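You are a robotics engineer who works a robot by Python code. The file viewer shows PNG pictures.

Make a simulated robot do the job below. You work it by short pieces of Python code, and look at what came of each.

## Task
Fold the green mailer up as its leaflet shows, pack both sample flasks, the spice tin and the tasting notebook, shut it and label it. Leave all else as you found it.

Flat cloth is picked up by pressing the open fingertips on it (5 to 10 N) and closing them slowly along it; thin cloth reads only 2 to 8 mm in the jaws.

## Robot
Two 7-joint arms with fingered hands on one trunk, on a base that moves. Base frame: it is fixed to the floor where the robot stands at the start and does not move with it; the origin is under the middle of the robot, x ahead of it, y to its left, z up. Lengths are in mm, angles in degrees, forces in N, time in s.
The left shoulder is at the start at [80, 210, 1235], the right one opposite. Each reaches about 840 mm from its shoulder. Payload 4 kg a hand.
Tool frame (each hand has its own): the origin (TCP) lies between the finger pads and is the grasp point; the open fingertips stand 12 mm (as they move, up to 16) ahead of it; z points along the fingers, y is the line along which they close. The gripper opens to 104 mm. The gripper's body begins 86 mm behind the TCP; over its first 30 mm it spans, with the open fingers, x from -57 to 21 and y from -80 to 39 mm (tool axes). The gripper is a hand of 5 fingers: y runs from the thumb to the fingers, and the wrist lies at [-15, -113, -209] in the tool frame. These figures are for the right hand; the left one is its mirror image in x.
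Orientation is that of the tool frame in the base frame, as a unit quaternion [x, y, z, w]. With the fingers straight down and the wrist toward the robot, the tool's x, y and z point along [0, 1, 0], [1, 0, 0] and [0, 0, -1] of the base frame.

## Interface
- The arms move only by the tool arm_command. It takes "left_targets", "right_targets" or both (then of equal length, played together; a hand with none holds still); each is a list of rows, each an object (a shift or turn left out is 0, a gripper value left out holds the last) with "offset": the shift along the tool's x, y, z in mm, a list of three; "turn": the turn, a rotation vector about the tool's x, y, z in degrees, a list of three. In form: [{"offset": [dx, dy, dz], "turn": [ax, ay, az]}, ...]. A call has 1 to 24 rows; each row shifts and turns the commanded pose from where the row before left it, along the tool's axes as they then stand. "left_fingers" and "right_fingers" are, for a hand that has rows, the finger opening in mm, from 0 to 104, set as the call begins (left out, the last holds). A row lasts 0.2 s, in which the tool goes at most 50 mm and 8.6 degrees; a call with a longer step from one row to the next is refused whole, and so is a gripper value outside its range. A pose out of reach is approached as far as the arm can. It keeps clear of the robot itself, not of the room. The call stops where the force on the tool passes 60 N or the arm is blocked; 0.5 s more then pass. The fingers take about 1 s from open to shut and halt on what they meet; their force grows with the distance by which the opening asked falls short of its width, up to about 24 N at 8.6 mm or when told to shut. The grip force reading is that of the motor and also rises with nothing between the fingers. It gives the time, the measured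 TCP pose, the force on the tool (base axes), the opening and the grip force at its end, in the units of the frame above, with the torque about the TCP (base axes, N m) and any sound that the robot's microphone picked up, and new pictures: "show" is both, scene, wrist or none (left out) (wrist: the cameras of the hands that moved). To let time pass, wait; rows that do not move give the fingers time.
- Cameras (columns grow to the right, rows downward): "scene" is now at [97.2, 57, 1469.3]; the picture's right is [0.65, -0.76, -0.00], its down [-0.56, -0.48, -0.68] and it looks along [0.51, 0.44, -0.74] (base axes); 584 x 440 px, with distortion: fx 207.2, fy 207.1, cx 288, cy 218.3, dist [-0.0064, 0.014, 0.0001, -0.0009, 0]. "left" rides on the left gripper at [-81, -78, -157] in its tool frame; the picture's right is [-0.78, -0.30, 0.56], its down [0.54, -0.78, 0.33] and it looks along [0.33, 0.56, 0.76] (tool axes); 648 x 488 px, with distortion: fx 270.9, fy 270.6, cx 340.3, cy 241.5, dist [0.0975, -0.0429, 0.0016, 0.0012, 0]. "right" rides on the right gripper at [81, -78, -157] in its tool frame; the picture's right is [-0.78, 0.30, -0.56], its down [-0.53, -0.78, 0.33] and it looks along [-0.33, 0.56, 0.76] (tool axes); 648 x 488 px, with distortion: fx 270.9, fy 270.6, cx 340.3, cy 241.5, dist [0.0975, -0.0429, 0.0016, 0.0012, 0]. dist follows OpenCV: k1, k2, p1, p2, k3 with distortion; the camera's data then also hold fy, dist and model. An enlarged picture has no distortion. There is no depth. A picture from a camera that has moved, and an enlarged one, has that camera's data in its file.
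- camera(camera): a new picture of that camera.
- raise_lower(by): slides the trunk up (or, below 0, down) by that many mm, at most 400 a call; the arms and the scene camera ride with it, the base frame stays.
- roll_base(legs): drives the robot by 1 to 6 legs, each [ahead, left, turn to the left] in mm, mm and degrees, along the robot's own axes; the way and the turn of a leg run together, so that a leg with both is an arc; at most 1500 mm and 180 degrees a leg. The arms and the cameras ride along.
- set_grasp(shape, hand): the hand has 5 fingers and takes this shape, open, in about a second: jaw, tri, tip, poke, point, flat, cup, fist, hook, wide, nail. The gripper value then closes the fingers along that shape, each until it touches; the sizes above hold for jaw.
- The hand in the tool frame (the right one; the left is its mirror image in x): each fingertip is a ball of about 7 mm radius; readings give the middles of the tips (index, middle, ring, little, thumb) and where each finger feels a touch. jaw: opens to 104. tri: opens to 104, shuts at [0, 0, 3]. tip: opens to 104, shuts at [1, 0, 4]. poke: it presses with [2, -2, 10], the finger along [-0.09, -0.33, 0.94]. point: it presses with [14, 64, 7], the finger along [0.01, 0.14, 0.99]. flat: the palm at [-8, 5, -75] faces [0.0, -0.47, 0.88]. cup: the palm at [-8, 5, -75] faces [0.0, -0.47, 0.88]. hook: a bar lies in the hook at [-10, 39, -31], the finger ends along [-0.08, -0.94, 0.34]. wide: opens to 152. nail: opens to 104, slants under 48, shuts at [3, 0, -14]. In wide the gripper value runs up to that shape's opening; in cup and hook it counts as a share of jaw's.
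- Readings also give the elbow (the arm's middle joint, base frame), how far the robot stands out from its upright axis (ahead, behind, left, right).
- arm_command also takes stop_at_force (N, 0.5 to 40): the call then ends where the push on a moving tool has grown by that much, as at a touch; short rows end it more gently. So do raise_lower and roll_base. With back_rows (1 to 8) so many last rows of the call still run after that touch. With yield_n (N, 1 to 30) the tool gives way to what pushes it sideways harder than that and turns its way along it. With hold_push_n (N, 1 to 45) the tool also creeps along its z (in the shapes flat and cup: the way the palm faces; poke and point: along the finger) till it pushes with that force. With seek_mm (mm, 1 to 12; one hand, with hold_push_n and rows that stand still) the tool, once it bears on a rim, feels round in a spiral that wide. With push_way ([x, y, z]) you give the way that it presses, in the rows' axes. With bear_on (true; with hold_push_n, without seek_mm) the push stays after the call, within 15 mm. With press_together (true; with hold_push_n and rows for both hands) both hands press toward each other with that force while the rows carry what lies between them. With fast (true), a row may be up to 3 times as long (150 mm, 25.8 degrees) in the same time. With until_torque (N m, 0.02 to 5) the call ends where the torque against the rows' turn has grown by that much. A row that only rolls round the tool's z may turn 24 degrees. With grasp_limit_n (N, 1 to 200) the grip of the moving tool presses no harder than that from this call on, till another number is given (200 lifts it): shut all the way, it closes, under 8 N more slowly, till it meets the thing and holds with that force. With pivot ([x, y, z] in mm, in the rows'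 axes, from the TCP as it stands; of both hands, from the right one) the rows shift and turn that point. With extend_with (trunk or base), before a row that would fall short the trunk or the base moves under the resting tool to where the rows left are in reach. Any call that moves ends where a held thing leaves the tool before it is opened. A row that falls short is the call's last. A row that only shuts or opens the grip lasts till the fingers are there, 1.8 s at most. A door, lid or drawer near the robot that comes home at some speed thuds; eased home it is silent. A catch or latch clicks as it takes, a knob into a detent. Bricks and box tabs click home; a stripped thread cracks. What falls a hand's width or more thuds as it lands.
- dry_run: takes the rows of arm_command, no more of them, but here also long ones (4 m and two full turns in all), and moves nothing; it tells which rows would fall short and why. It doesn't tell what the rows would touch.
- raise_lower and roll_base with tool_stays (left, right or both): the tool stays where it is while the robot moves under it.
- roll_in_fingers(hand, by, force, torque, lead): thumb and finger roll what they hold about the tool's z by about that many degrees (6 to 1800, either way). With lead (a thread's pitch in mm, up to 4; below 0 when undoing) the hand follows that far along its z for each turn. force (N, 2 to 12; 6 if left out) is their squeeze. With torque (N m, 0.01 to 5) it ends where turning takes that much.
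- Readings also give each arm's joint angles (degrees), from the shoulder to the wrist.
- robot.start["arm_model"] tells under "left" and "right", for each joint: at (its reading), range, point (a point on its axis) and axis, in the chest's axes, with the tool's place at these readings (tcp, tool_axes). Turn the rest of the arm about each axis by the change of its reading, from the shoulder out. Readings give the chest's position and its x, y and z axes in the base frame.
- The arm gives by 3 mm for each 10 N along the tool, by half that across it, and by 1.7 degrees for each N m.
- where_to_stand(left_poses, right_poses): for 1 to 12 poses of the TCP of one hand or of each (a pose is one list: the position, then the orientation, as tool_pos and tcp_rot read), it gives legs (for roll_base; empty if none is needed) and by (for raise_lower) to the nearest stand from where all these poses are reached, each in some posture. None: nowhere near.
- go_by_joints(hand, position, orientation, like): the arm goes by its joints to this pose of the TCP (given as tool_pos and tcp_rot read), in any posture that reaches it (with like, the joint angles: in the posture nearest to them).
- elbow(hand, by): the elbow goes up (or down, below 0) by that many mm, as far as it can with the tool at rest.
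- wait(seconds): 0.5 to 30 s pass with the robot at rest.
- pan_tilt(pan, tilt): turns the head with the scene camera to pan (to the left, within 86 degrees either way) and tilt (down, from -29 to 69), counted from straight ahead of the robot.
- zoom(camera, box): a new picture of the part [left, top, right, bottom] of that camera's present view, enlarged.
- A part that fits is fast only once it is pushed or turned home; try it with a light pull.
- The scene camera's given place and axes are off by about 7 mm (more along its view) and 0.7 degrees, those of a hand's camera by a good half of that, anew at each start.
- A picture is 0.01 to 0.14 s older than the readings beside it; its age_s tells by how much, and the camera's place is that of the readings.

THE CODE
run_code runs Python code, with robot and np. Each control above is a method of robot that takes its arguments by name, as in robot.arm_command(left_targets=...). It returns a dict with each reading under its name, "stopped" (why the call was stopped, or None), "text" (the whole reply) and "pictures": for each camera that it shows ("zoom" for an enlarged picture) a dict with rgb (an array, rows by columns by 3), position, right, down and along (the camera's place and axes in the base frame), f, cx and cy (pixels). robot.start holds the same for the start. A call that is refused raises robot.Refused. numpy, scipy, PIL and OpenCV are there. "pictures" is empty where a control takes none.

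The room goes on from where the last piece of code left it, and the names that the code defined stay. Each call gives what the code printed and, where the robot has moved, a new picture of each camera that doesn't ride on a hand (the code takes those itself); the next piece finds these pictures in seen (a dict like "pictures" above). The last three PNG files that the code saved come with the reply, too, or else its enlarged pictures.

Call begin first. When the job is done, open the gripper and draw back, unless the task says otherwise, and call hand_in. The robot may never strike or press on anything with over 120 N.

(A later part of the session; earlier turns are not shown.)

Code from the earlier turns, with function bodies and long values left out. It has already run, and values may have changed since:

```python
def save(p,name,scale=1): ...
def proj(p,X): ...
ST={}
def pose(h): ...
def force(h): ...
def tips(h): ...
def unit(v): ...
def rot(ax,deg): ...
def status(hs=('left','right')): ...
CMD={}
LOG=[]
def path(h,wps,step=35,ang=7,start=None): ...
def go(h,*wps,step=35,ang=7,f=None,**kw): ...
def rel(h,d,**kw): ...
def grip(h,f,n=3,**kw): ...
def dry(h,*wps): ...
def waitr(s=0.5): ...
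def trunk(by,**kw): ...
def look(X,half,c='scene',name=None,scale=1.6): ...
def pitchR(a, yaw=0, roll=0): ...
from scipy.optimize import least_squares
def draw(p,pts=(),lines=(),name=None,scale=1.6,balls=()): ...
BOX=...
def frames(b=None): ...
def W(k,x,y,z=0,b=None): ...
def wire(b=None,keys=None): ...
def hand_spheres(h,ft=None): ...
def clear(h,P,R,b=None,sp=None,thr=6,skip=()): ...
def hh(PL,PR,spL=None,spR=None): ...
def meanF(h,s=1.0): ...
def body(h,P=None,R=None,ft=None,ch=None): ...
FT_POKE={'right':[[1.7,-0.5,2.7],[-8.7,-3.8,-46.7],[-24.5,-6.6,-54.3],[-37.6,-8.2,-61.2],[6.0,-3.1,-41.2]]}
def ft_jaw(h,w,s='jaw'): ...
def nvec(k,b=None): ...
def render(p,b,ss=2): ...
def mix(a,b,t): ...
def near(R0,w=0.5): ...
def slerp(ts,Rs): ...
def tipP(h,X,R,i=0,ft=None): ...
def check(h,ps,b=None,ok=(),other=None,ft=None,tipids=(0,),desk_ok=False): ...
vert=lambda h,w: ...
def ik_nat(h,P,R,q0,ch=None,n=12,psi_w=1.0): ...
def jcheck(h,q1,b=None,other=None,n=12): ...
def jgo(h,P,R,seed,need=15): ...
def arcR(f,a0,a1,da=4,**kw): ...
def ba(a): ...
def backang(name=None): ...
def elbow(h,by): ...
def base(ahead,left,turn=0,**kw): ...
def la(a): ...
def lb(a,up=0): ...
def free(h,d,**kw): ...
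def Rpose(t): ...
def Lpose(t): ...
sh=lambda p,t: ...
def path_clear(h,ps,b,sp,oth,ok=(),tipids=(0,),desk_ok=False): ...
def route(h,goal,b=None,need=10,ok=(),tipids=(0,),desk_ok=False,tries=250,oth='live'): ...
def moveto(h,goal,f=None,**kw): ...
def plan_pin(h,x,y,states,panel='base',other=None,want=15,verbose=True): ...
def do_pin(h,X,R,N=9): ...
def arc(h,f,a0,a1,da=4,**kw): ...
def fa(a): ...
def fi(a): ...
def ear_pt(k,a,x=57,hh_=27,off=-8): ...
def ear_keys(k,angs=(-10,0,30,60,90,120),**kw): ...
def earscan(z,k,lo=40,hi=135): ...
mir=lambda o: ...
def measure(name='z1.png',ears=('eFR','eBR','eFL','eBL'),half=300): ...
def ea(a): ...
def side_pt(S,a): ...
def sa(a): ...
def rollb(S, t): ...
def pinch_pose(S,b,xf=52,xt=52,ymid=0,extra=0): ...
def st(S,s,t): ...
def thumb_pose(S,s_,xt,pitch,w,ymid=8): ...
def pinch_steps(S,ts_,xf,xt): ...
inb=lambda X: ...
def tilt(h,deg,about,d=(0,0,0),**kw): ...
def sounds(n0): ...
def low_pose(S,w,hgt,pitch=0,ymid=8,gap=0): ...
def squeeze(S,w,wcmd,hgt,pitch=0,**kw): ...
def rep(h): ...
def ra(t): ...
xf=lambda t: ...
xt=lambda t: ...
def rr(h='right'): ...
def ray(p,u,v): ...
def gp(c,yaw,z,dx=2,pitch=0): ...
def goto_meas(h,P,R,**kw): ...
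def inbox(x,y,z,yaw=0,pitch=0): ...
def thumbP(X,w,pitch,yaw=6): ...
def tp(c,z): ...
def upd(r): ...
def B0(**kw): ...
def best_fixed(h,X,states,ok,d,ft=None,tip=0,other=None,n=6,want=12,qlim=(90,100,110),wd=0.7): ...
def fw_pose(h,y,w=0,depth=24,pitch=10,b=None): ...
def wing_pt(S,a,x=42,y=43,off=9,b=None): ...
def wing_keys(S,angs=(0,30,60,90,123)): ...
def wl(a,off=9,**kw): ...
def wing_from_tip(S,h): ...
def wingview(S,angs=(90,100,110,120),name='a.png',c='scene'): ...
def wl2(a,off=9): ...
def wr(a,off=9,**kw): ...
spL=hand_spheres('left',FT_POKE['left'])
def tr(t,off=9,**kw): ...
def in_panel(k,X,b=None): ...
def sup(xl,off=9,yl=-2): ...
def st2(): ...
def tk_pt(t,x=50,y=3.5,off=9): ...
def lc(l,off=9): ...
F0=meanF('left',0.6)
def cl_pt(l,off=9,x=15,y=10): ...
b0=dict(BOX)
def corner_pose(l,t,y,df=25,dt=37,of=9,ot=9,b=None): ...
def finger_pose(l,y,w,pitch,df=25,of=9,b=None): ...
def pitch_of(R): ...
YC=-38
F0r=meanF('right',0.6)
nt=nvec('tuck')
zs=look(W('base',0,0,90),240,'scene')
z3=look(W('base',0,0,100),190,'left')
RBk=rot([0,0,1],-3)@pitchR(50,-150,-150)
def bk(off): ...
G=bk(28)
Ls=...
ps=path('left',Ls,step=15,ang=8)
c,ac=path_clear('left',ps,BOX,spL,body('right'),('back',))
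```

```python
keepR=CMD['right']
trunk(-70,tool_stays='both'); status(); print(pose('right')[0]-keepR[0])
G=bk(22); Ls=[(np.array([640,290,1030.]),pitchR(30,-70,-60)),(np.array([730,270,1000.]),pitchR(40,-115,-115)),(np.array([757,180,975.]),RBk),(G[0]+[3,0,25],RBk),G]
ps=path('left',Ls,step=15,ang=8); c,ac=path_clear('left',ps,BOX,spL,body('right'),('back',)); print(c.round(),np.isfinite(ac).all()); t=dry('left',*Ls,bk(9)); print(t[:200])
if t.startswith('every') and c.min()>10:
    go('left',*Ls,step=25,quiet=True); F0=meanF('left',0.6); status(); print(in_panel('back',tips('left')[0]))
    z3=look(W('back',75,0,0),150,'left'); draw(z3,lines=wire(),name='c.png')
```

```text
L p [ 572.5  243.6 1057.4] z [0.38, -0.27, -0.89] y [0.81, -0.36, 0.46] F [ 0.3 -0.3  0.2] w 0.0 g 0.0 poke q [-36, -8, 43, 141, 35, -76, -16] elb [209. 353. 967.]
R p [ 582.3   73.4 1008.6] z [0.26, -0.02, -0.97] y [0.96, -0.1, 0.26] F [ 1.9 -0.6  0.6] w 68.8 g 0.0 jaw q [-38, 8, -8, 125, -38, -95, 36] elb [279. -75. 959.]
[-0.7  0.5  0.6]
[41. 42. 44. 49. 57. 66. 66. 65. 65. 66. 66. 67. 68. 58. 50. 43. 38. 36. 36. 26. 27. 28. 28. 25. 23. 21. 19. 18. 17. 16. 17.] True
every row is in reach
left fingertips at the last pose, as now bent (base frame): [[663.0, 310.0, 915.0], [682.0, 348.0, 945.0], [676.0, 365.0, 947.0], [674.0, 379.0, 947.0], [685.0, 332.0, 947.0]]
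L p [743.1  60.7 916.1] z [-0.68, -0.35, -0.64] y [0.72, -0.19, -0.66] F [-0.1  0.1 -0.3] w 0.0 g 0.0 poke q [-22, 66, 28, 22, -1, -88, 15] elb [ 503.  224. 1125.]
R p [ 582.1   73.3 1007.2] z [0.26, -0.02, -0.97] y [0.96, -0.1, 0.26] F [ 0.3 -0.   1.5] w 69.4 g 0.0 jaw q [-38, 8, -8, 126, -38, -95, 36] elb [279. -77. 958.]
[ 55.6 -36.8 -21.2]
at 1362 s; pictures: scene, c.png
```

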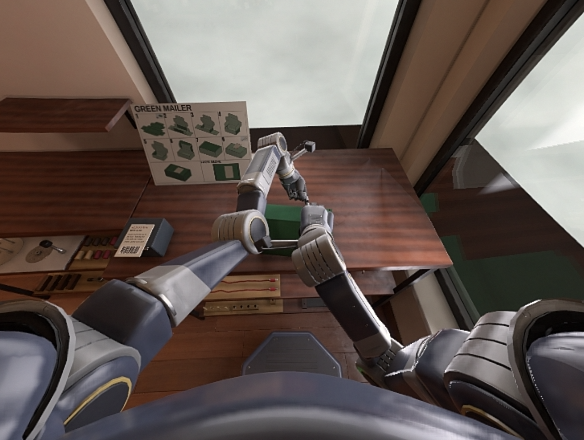

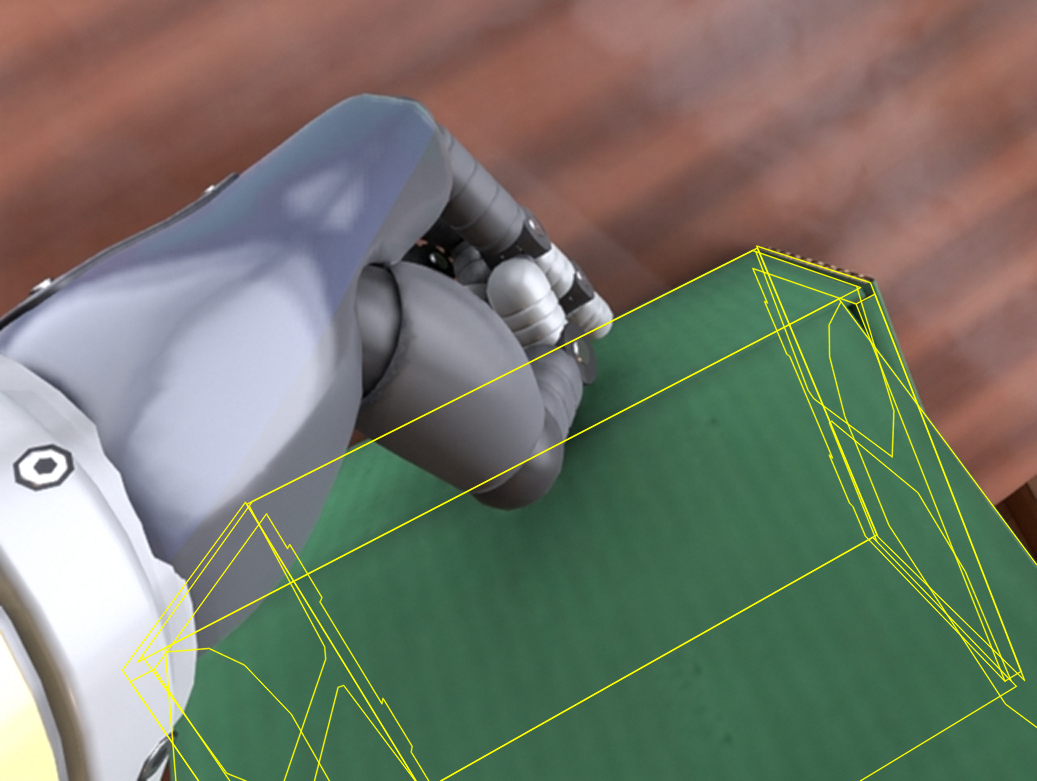

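```python
go('left',bk(9.5),step=3,quiet=True); print(meanF('left',0.5)-F0,ST.get('left_touch'))
def st3(l,t):
    F=meanF('right',0.5)-F0r; b=B0(lid=l,tuck=t); T=tips('right')
    print(l,t,'R',F,'w',ST['right_width'],'fing',in_panel('lid',T[1],b),'thumb',in_panel('tuck',T[4],b),'touch',[x is not None for x in (ST.get('right_touch') or [])],'L',force('left')-F0); return F
go('right',finger_pose(54,YC,58,13,of=8.5),f=58,step=3,quiet=True,grasp_limit_n=200); st3(54,80)
for l,t in ((54,78),(55,94),(56,109)):
    Pz,w=corner_pose(l,t,YC,of=8.5,ot=8.5); go('right',Pz,f=w,step=3,ang=3,quiet=True); F=st3(l,t)
    if np.linalg.norm(F)>14: break
BOX.update(lid=l,tuck=t)
zr=look(W('front',75,YC*-1*0,0),130,'right'); draw(zr,lines=wire(keys=('tuck','front','lid')),name='c.png'); save(zr,'b.png',1.6)
zs=look(W('base',0,0,90),240,'scene'); draw(zs,lines=wire(),name='a.png')
```

```text
[ 0.4 -1.5 -0.8] None
54 80 R [1.5 0.5 1.2] w 47.6 fing [126.5 -50.1  -4.7] thumb [ 44.  -38.5  -9.4] touch [False, True, True, False, True] L [-0.  -0.1 -0.2]
54 78 R [ 0.5 -0.8  1.1] w 43.5 fing [123.3 -48.   -6. ] thumb [ 36.5 -37.7  -7.1] touch [False, True, False, False, True] L [-0.3 -0.1  0.9]
55 94 R [0.  0.3 2.5] w 41.0 fing [123.4 -50.7  -7.5] thumb [ 38.9 -39.4  -9.4] touch [False, False, False, False, True] L [-0.3  0.6  1. ]
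56 109 R [-1.9  0.7  3. ] w 38.3 fing [125.5 -48.4  -7.7] thumb [ 38.3 -37.9  -9.7] touch [False, False, False, False, True] L [-0.4  0.3  0.1]
at 1371 s; pictures: scene, c.png, b.png, a.png
```

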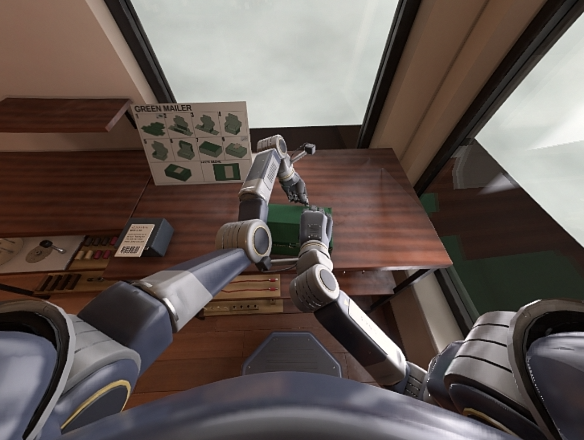

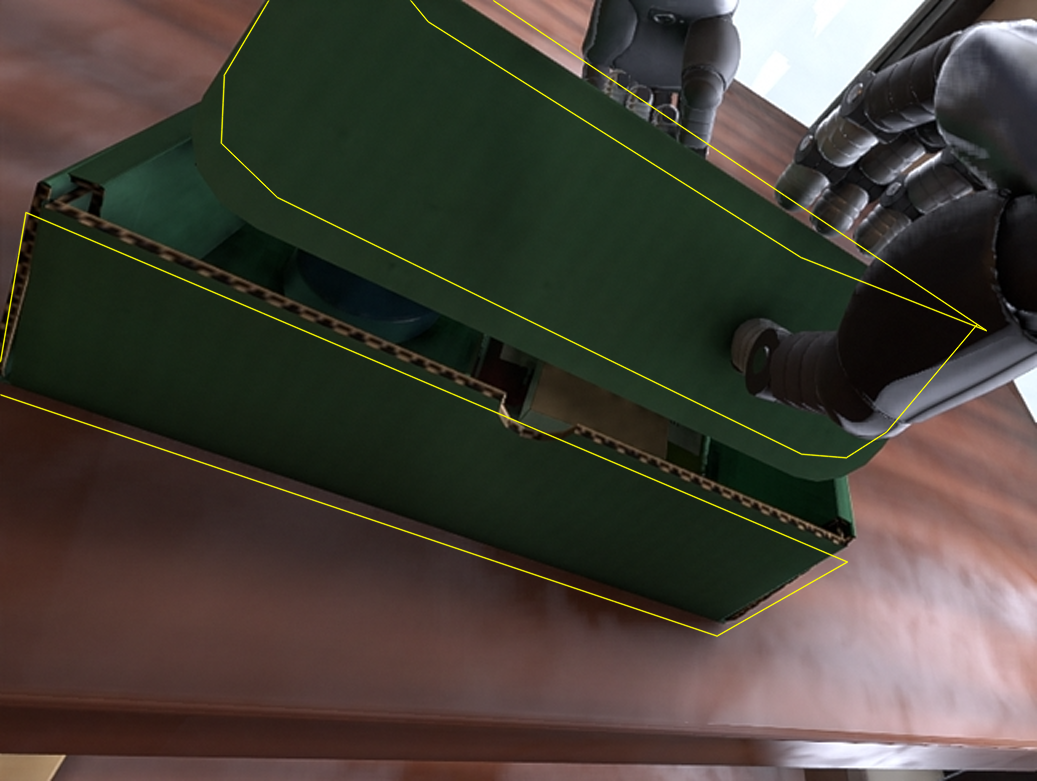

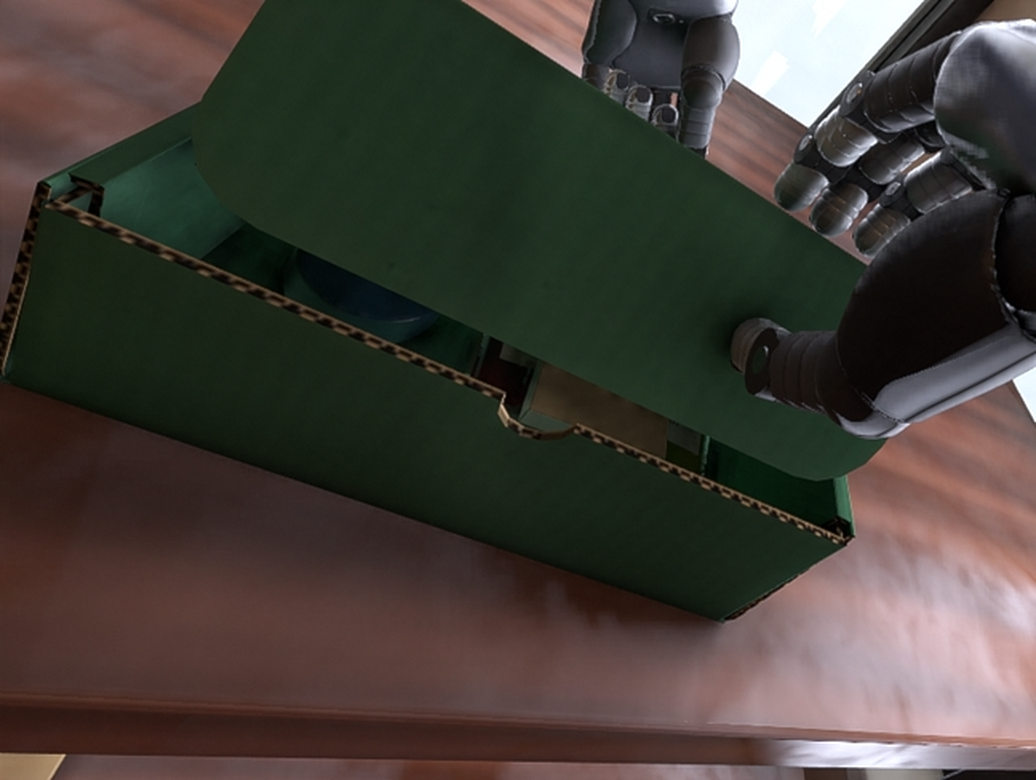

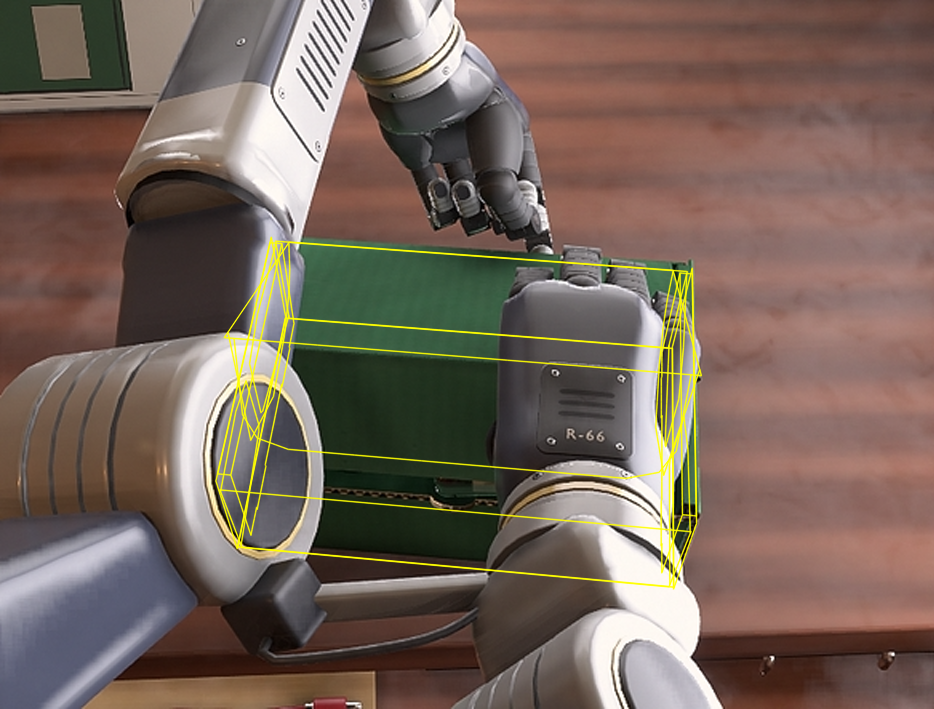

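```python
def fit2(obs,keys,apply=True):
    """obs: (picture, panel, (x,y,z), (x,y,z) or None, col, row) at scale 1.6; with two points the pixel lies on their line"""
    b=dict(BOX)
    def res(x):
        bb=dict(b); bb.update(zip(keys,x)); F=frames(bb); o=[]
        for p,k,A,Bp,c,r in obs:
            XA=(F[k]@np.array([*A,1.]))[:3]; s=np.linalg.norm(XA-p['position'])/p['f']; q=(np.array([c,r])+0.5)/1.6-0.5; a=proj(p,XA)[0]
            if Bp is None: o+=list((a-q)*s)
            else:
                e=unit(proj(p,(F[k]@np.array([*Bp,1.]))[:3])[0]-a); o.append((e[0]*(q-a)[1]-e[1]*(q-a)[0])*s)
        return np.array(o)
    s=least_squares(res,[b[k] for k in keys]); out={k:round(float(v),1) for k,v in zip(keys,s.x)}; print('fit',out,'res',s.fun.round(1))
    if apply: BOX.update(out)
    return out
obs=[(zr,'front',(75,-115.3,0),None,45,203),(zr,'front',(75,115.3,0),None,846,542),(zr,'front',(0,-115.3,-1.5),(0,115.3,-1.5),8,380),(zr,'front',(0,-115.3,-1.5),(0,115.3,-1.5),724,621),
 (zr,'tuck',(69,82,-1.5),(69,-82,-1.5),300,249),(zr,'tuck',(69,82,-1.5),(69,-82,-1.5),760,461),(zr,'tuck',(0,100,-1.5),(0,-100,-1.5),462,0),(zr,'tuck',(0,100,-1.5),(0,-100,-1.5),865,265),(zr,'tuck',(0,103,-1.5),(48,103,-1.5),268,0),(zr,'tuck',(0,103,-1.5),(48,103,-1.5),215,80)]
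fit2(obs,('u','v','yaw','front','lid','tuck'))
T=tips('right'); print('thumb',in_panel('tuck',T[4]),'fing',in_panel('lid',T[1]),'tip vs wall',in_panel('front',W('tuck',69,0,-1.5)),'left',in_panel('back',tips('left')[0]))
draw(zr,lines=wire(keys=('tuck','front','lid')),name='c.png');
```

```text
fit {'u': 653.7, 'v': 104.0, 'yaw': -5.4, 'front': 85.3, 'lid': 58.7, 'tuck': 98.2} res [ 0.8  0.4 -0.1  0.7 -0.1  0.4  0.3  0.4 -0.6  0.  -0.3 -0.8]
thumb [ 34.9 -37.4  -9.3] fing [130.9 -48.4 -10. ] tip vs wall [90.   0.   4.8] left [ 54.1 -38.6  -4.1]
at 1371 s; pictures: c.png
```

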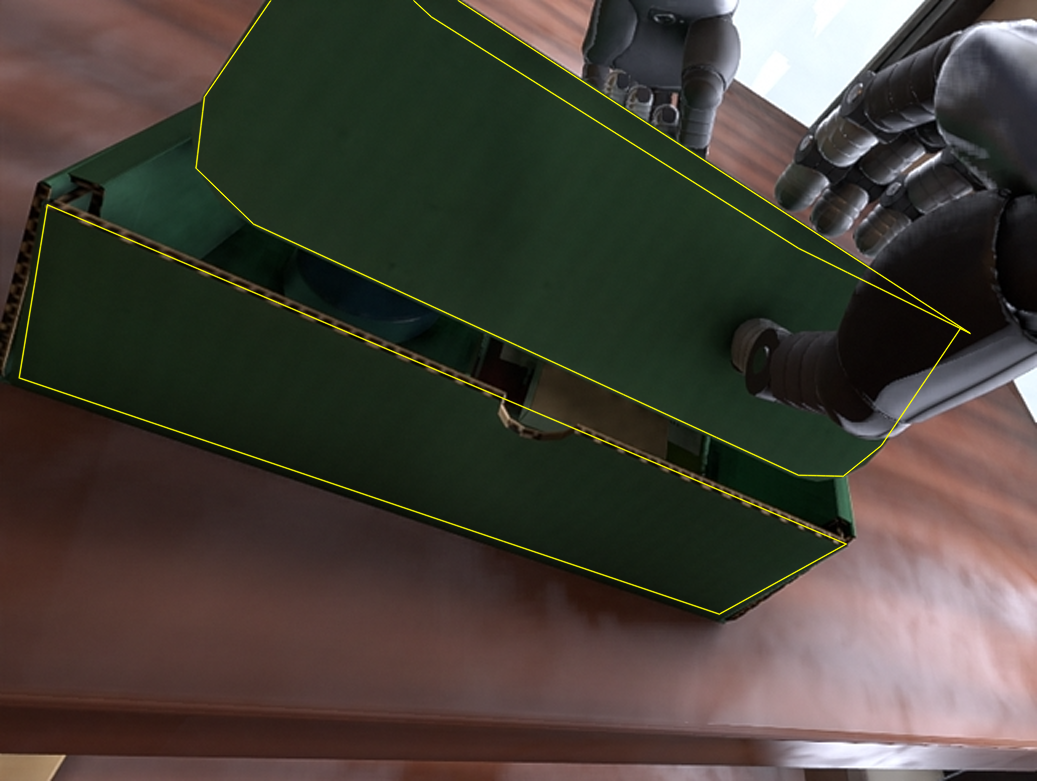

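```python
b0=dict(BOX)
def cp(l,t): return corner_pose(l,t,YC+0.5,df=20,dt=35,of=9,ot=8.8)
Pz,w=cp(59.5,107); print(w, Pz[0]-CMD['right'][0], pitch_of(Pz[1])-pitch_of(CMD['right'][1]))
go('right',Pz,f=w,step=2,ang=2,quiet=True); st3(59.5,107); print(ST.get('left_touch'))
BOX.update(lid=59.5,tuck=107)
zr=look(W('front',75,0,0),130,'right'); draw(zr,lines=wire(keys=('tuck','front','lid')),name='c.png')
```

```text
34.57491700221374 [ 0.4  0.2 -4.9] 5.899999999999999
59.5 107 R [-2.8  0.7  2.3] w 36.6 fing [131.3 -49.2  -8.1] thumb [ 35.9 -38.9 -10.4] touch [False, False, False, False, True] L [2.6 0.1 0.1]
[[-1.5, -4.1, 5.9], None, None, None, None]
at 1372 s; pictures: scene, c.png
```

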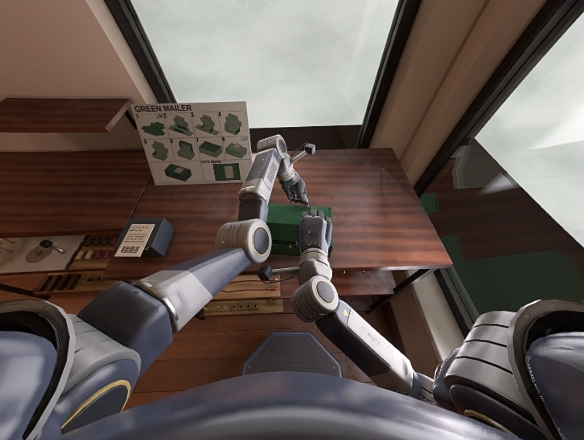

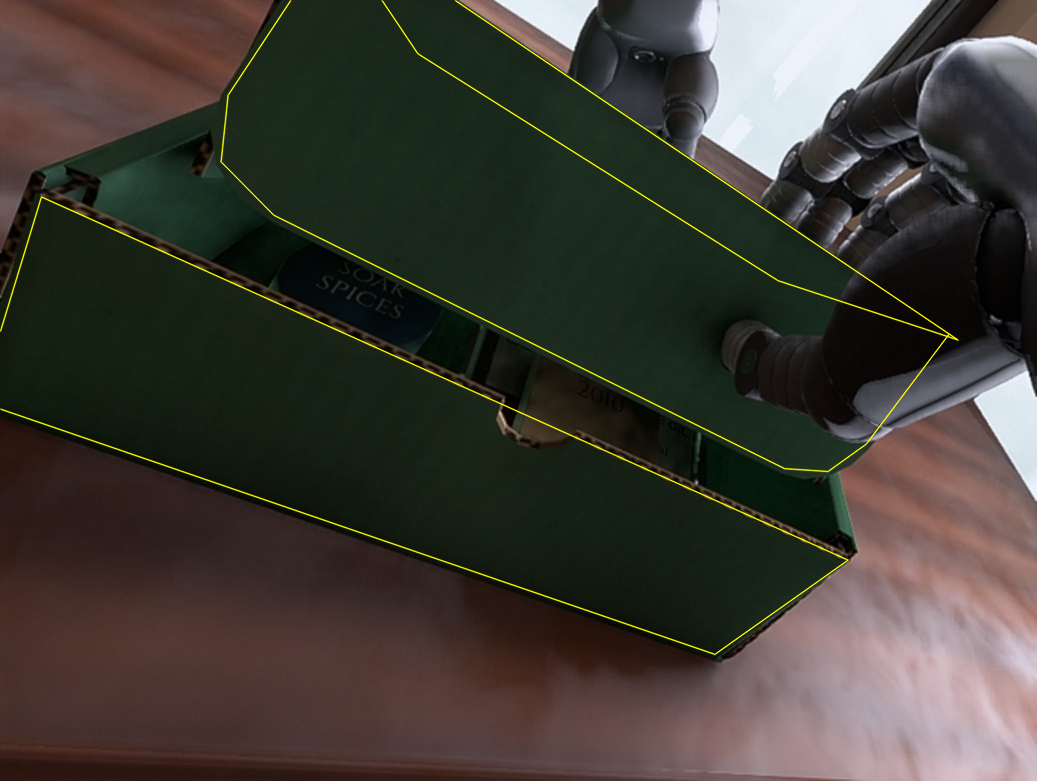

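```python
sp=hand_spheres('right')
for l in (66,70,72): print(l,clear('right',*cp(l,106)[0],B0(lid=l,tuck=106),sp=sp,thr=10), hh(pose('left'),cp(l,106)[0],spL,sp))
for l in (62.5,65,67.5,70):
    go('right',cp(l,106.5)[0],step=3,ang=2,quiet=True); F=st3(l,106.5)
    if np.linalg.norm(F)>10: break
BOX.update(lid=l,tuck=105)
zr=look(W('front',75,0,0),130,'right'); draw(zr,lines=wire(keys=('tuck','front','lid')),name='c.png'); save(zr,'b.png',1.6)
```

```text
66 {('lid', 10): 6.8, ('lid', 0): 1.2, ('lid', 11): 7.3, ('lid', 1): 1.3, ('lid', 12): 5.7, ('lid', 2): 0.1, ('lid', 3): 5.9, ('tuck', 3): 7.1, ('tuck', 14): 6.6, ('tuck', 4): 0.9} (106, 14, 0)
70 {('front', 14): 9.7, ('lid', 10): 6.8, ('lid', 0): 1.2, ('lid', 11): 7.3, ('lid', 1): 1.3, ('lid', 12): 5.7, ('lid', 2): 0.1, ('lid', 3): 5.9, ('tuck', 3): 7.1, ('tuck', 14): 6.6, ('tuck', 4): 0.9} (109, 14, 0)
72 {('front', 14): 4.2, ('front', 4): 6.1, ('lid', 10): 6.8, ('lid', 0): 1.2, ('lid', 11): 7.3, ('lid', 1): 1.3, ('lid', 12): 5.7, ('lid', 2): 0.1, ('lid', 3): 5.9, ('tuck', 3): 7.1, ('tuck', 14): 6.6, ('tuck', 4): 0.9} (110, 14, 0)
62.5 106.5 R [-2.9 -0.2  2. ] w 34.2 fing [130.6 -48.6  -7.2] thumb [ 35.1 -38.5  -8.4] touch [True, False, True, False, True] L [2.4 0.1 0. ]
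65 106.5 R [-2.3  1.   1.5] w 36.0 fing [128.5 -49.1  -8.4] thumb [ 35.  -39.3  -9.4] touch [False, False, True, False, True] L [ 1.8 -0.7  0.6]
67.5 106.5 R [-2.4  0.5  1.6] w 36.3 fing [128.8 -49.5  -9.1] thumb [ 35.5 -38.4  -9.7] touch [False, False, False, False, True] L [ 2.2 -0.8  1.3]
  STOPPED: stopped in row 1 (right hand): the held thing left the tool; the commanded pose is now the measured one
70 106.5 R [-2.7  0.   1.7] w 34.0 fing [129.9 -49.8 -13.4] thumb [ 29.5 -38.7 -11.2] touch [False, False, False, False, True] L [ 2.3 -0.5  0.9]
at 1378 s; pictures: scene, c.png, b.png
```

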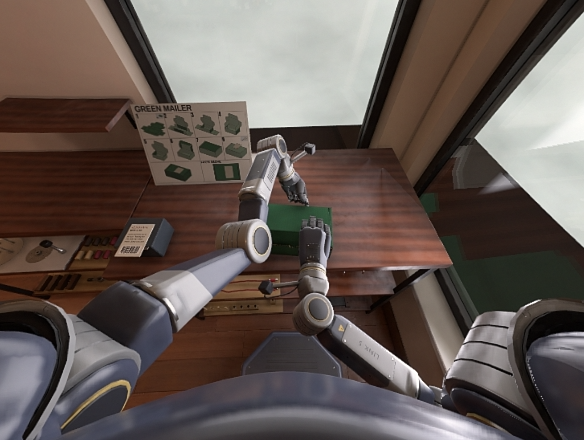

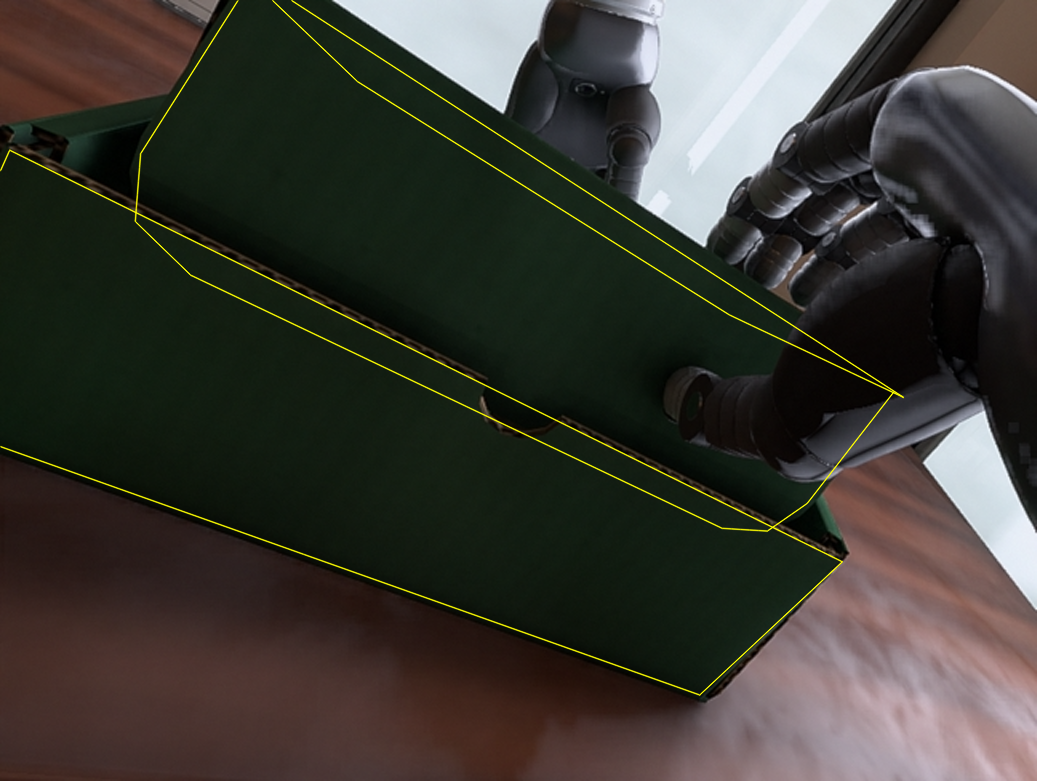

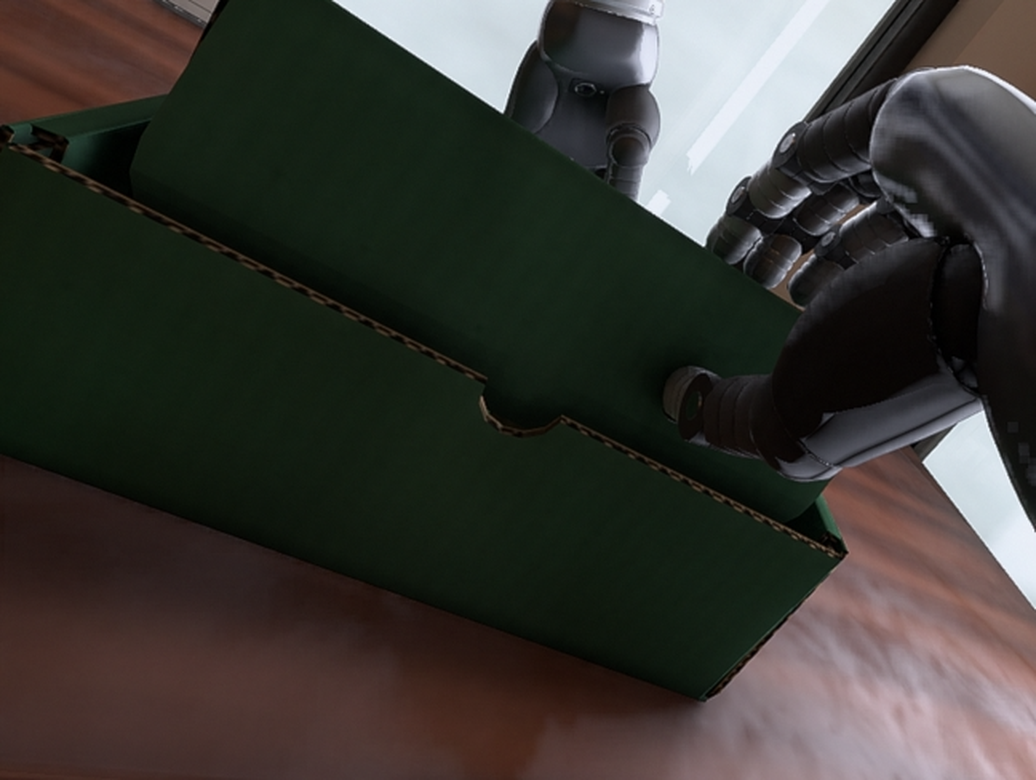

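```python
for l in (69.5,71.5):
    go('right',cp(l,105)[0],step=3,ang=2,quiet=True); F=st3(l,105)
print(pitch_of(CMD['right'][1]))
def fp(l,w,p,of=8.5): return finger_pose(l,YC+0.5,w,p,df=21,of=of)
for l,w,p in ((72,36,38),(72.5,36,28),(73,36,20)):
    go('right',fp(l,w,p),step=3,ang=3,quiet=True); F=st3(l,95)
BOX.update(lid=73,tuck=97)
zr=look(W('front',75,0,0),130,'right'); draw(zr,lines=wire(keys=('tuck','front','lid')),name='c.png'); save(zr,'b.png',1.6)
```

```text
69.5 105 R [-1.8  0.3  1.7] w 35.6 fing [129.1 -49.2  -7.5] thumb [ 36.8 -38.1  -9.8] touch [False, False, False, False, True] L [1.9 0.2 0.5]
71.5 105 R [-2.4 -0.4  0.3] w 35.4 fing [128.1 -48.4  -6.7] thumb [ 37.  -37.3  -9.1] touch [False, False, False, False, True] L [ 2.6 -0.2  0.2]
48.2
72 95 R [-0.3  1.8  2.5] w 32.4 fing [130.  -48.3  -5.7] thumb [ 32.3 -36.7 -12.5] touch [True, True, False, False, False] L [ 2.7 -0.5 -0.5]
72.5 95 R [ 1.3 -0.4  2.3] w 35.2 fing [127.3 -50.   -8.4] thumb [ 25.4 -38.5 -16.5] touch [False, True, False, False, False] L [0.4 0.5 0.3]
73 95 R [ 0.8 -1.4  2.1] w 34.7 fing [130.  -47.9  -5.8] thumb [ 21.6 -36.4 -22.7] touch [False, True, False, False, False] L [-0.4 -0.6  0.1]
at 1386 s; pictures: scene, c.png, b.png
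```

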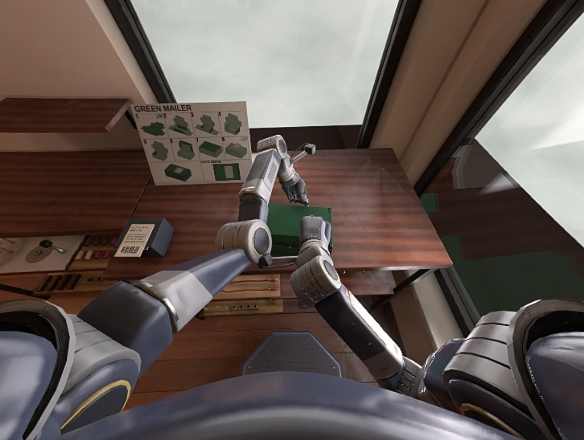

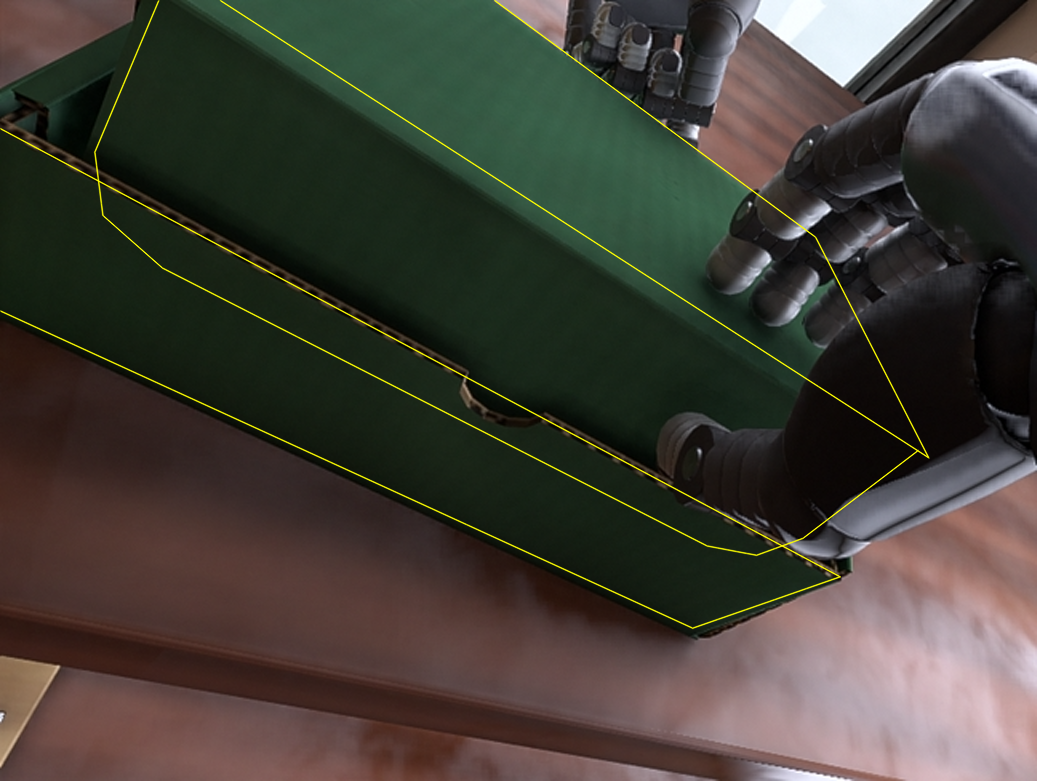

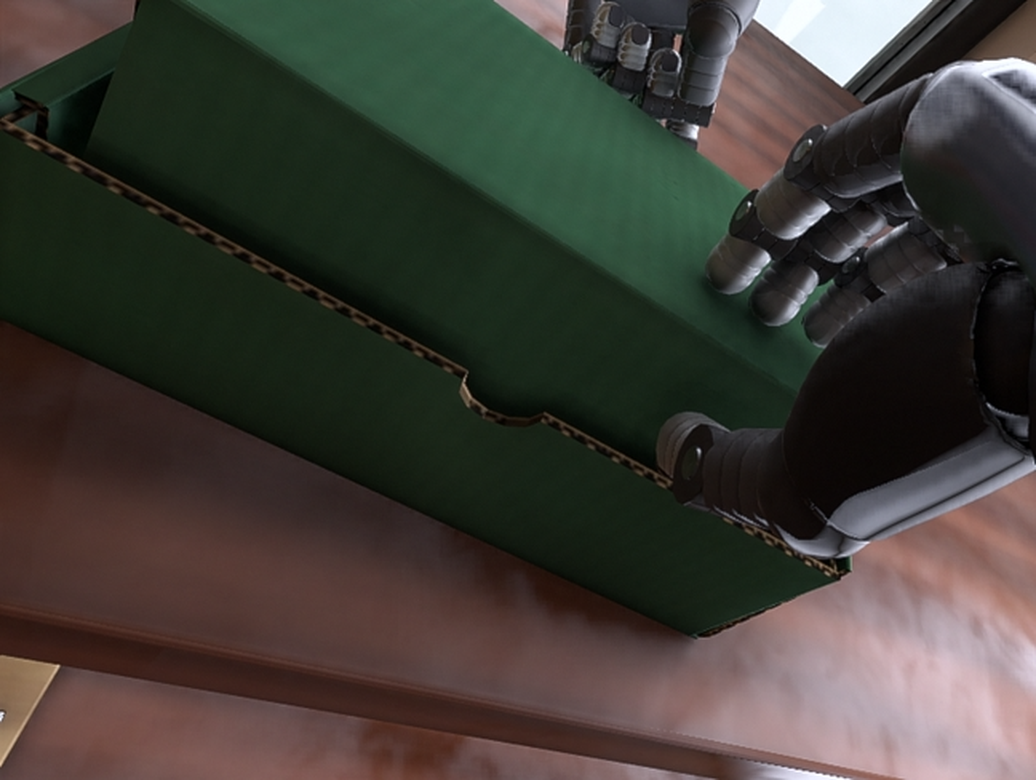

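```python
n0=len(LOG)
go('right',fp(74.5,44,12),f=44,step=3,ang=3,quiet=True); st3(74.5,95)
for l in (78,82,85,87.5,89,90.5):
    r=go('right',fp(l,44,9),step=3,ang=3,quiet=True); F=st3(l,92)
    if np.linalg.norm(F)>9: break
print(sounds(n0)); BOX.update(lid=l,tuck=88)
zr=look(W('front',75,0,0),130,'right'); draw(zr,lines=wire(keys=('tuck','front','lid')),name='c.png'); save(zr,'b.png',1.6)
zs=look(W('base',0,0,75),190,'scene','a.png')
```

```text
74.5 95 R [ 1.6 -0.4  2.2] w 44.7 fing [128.2 -48.5  -7.2] thumb [ 16.8 -36.8 -32. ] touch [False, True, False, False, False] L [-0.1 -0.2  0.5]
78 92 R [-0.1 -0.3  0.9] w 44.4 fing [127.7 -49.9  -7.6] thumb [ 12.4 -37.9 -32.9] touch [False, True, False, False, False] L [ 0.6  0.2 -0.1]
82 92 R [ 1.2 -0.   0.1] w 44.3 fing [130.8 -48.9  -6.5] thumb [  8.7 -36.8 -36.6] touch [False, True, False, False, False] L [ 0.5 -1.3 -0.2]
85 92 R [1.1 0.2 0.9] w 44.1 fing [129.  -46.6  -7.6] thumb [  5.1 -36.2 -36.4] touch [False, True, False, False, False] L [-0.2 -0.8  0. ]
87.5 92 R [0.5 0.1 0. ] w 44.0 fing [128.9 -47.4  -6.7] thumb [  3.3 -36.9 -36.8] touch [False, True, False, False, False] L [-0.5  0.3  0.7]
89 92 R [0.  0.3 1.3] w 44.9 fing [128.  -48.4  -7.9] thumb [  1.8 -37.6 -36.2] touch [] L [-0.7  0.1 -0.7]
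90.5 92 R [ 1.5 -0.5  1.1] w 45.1 fing [128.8 -47.2  -9.5] thumb [ -1.3 -36.3 -37.3] touch [True, False, False, False, False] L [-0.8  0.1 -0.2]
[]
at 1397 s; pictures: scene, c.png, b.png, a.png
```

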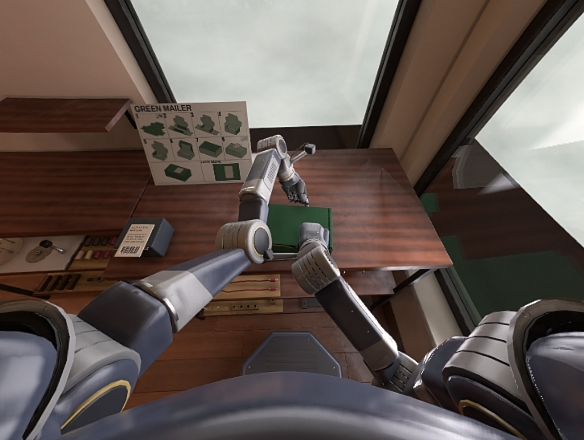

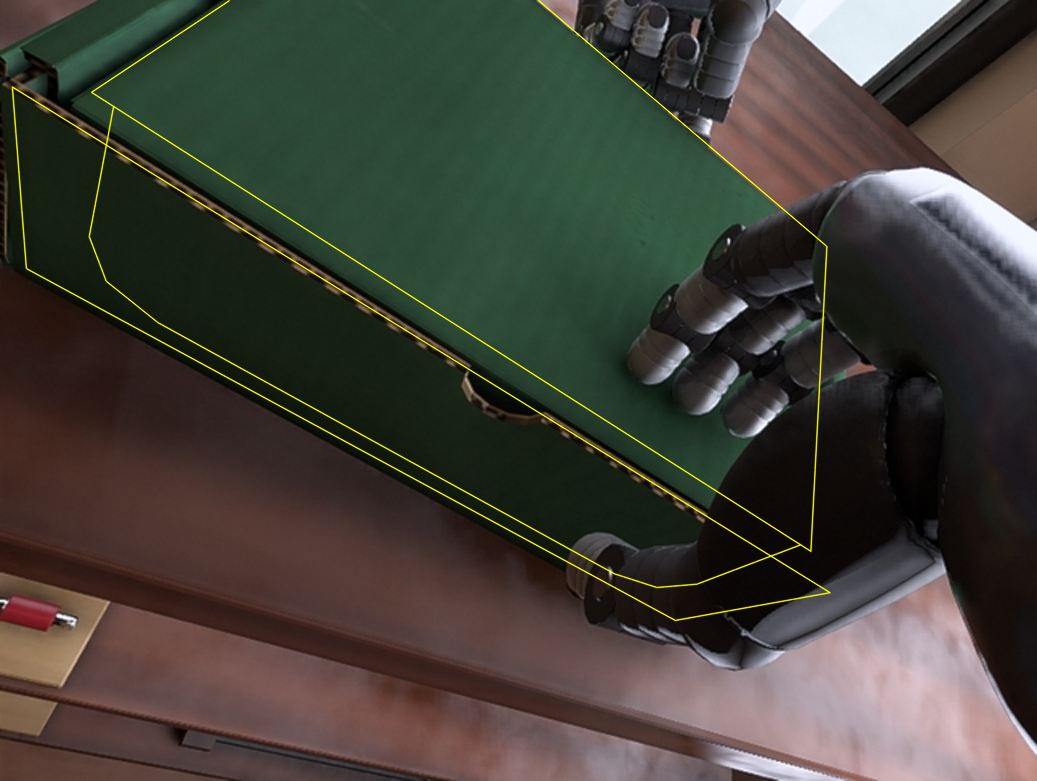

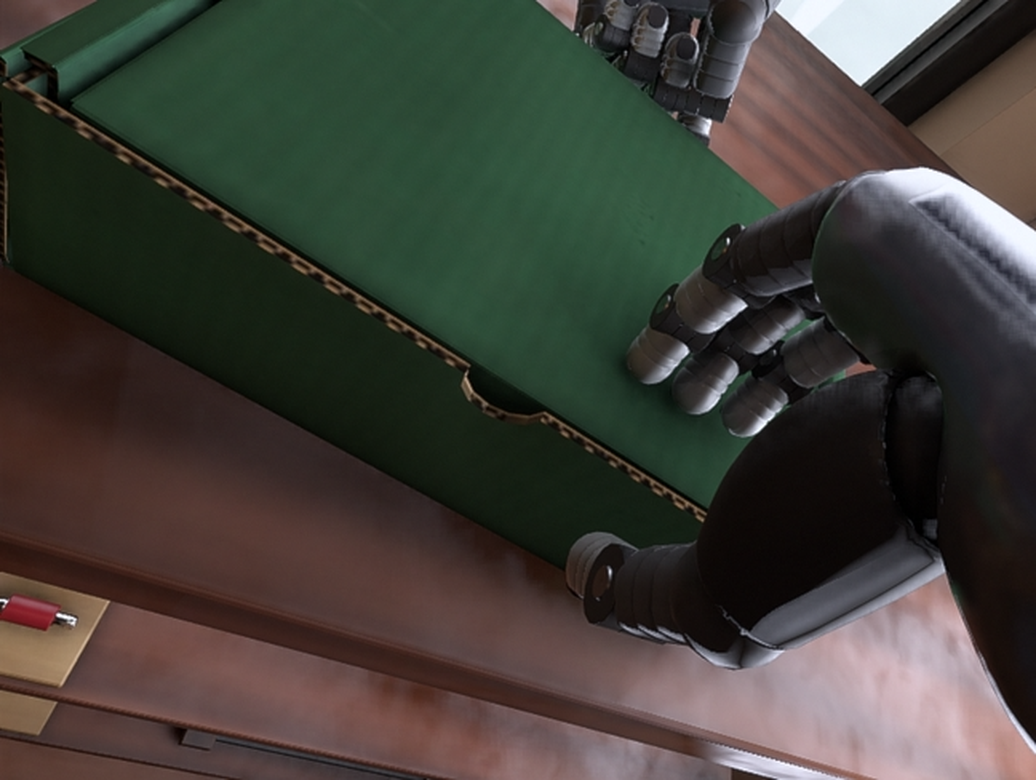

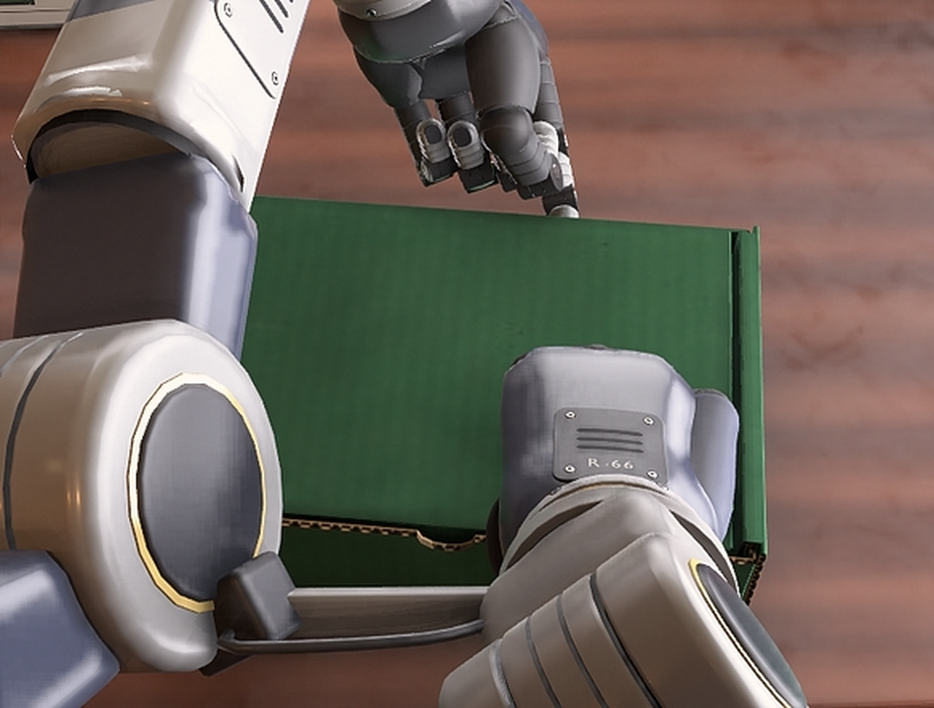

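```python
go('right',fp(91,44,9),step=2,quiet=True); st3(91,90); waitr(15); print(force('right')-F0r)
go('right',fp(89,44,9,of=12),step=2,quiet=True); rel('right',(-10,0,35),step=6,quiet=True); waitr(3.0); print(sounds(n0))
zr=look(W('front',75,0,0),150,'right'); save(zr,'b.png',1.6)
zl=look(W('base',0,-60,75),130,'left','c.png')
zs=look(W('base',0,0,75),190,'scene','a.png')
```

```text
91 90 R [0.8 0.  3.4] w 43.7 fing [127.9 -48.2  -9.7] thumb [ -1.7 -36.8 -37.1] touch [True, True, False, False, False] L [ 0.7 -1.  -0.4]
[ 0.4 -0.1  3.8]
[]
at 1419 s; pictures: scene, b.png, c.png, a.png
```

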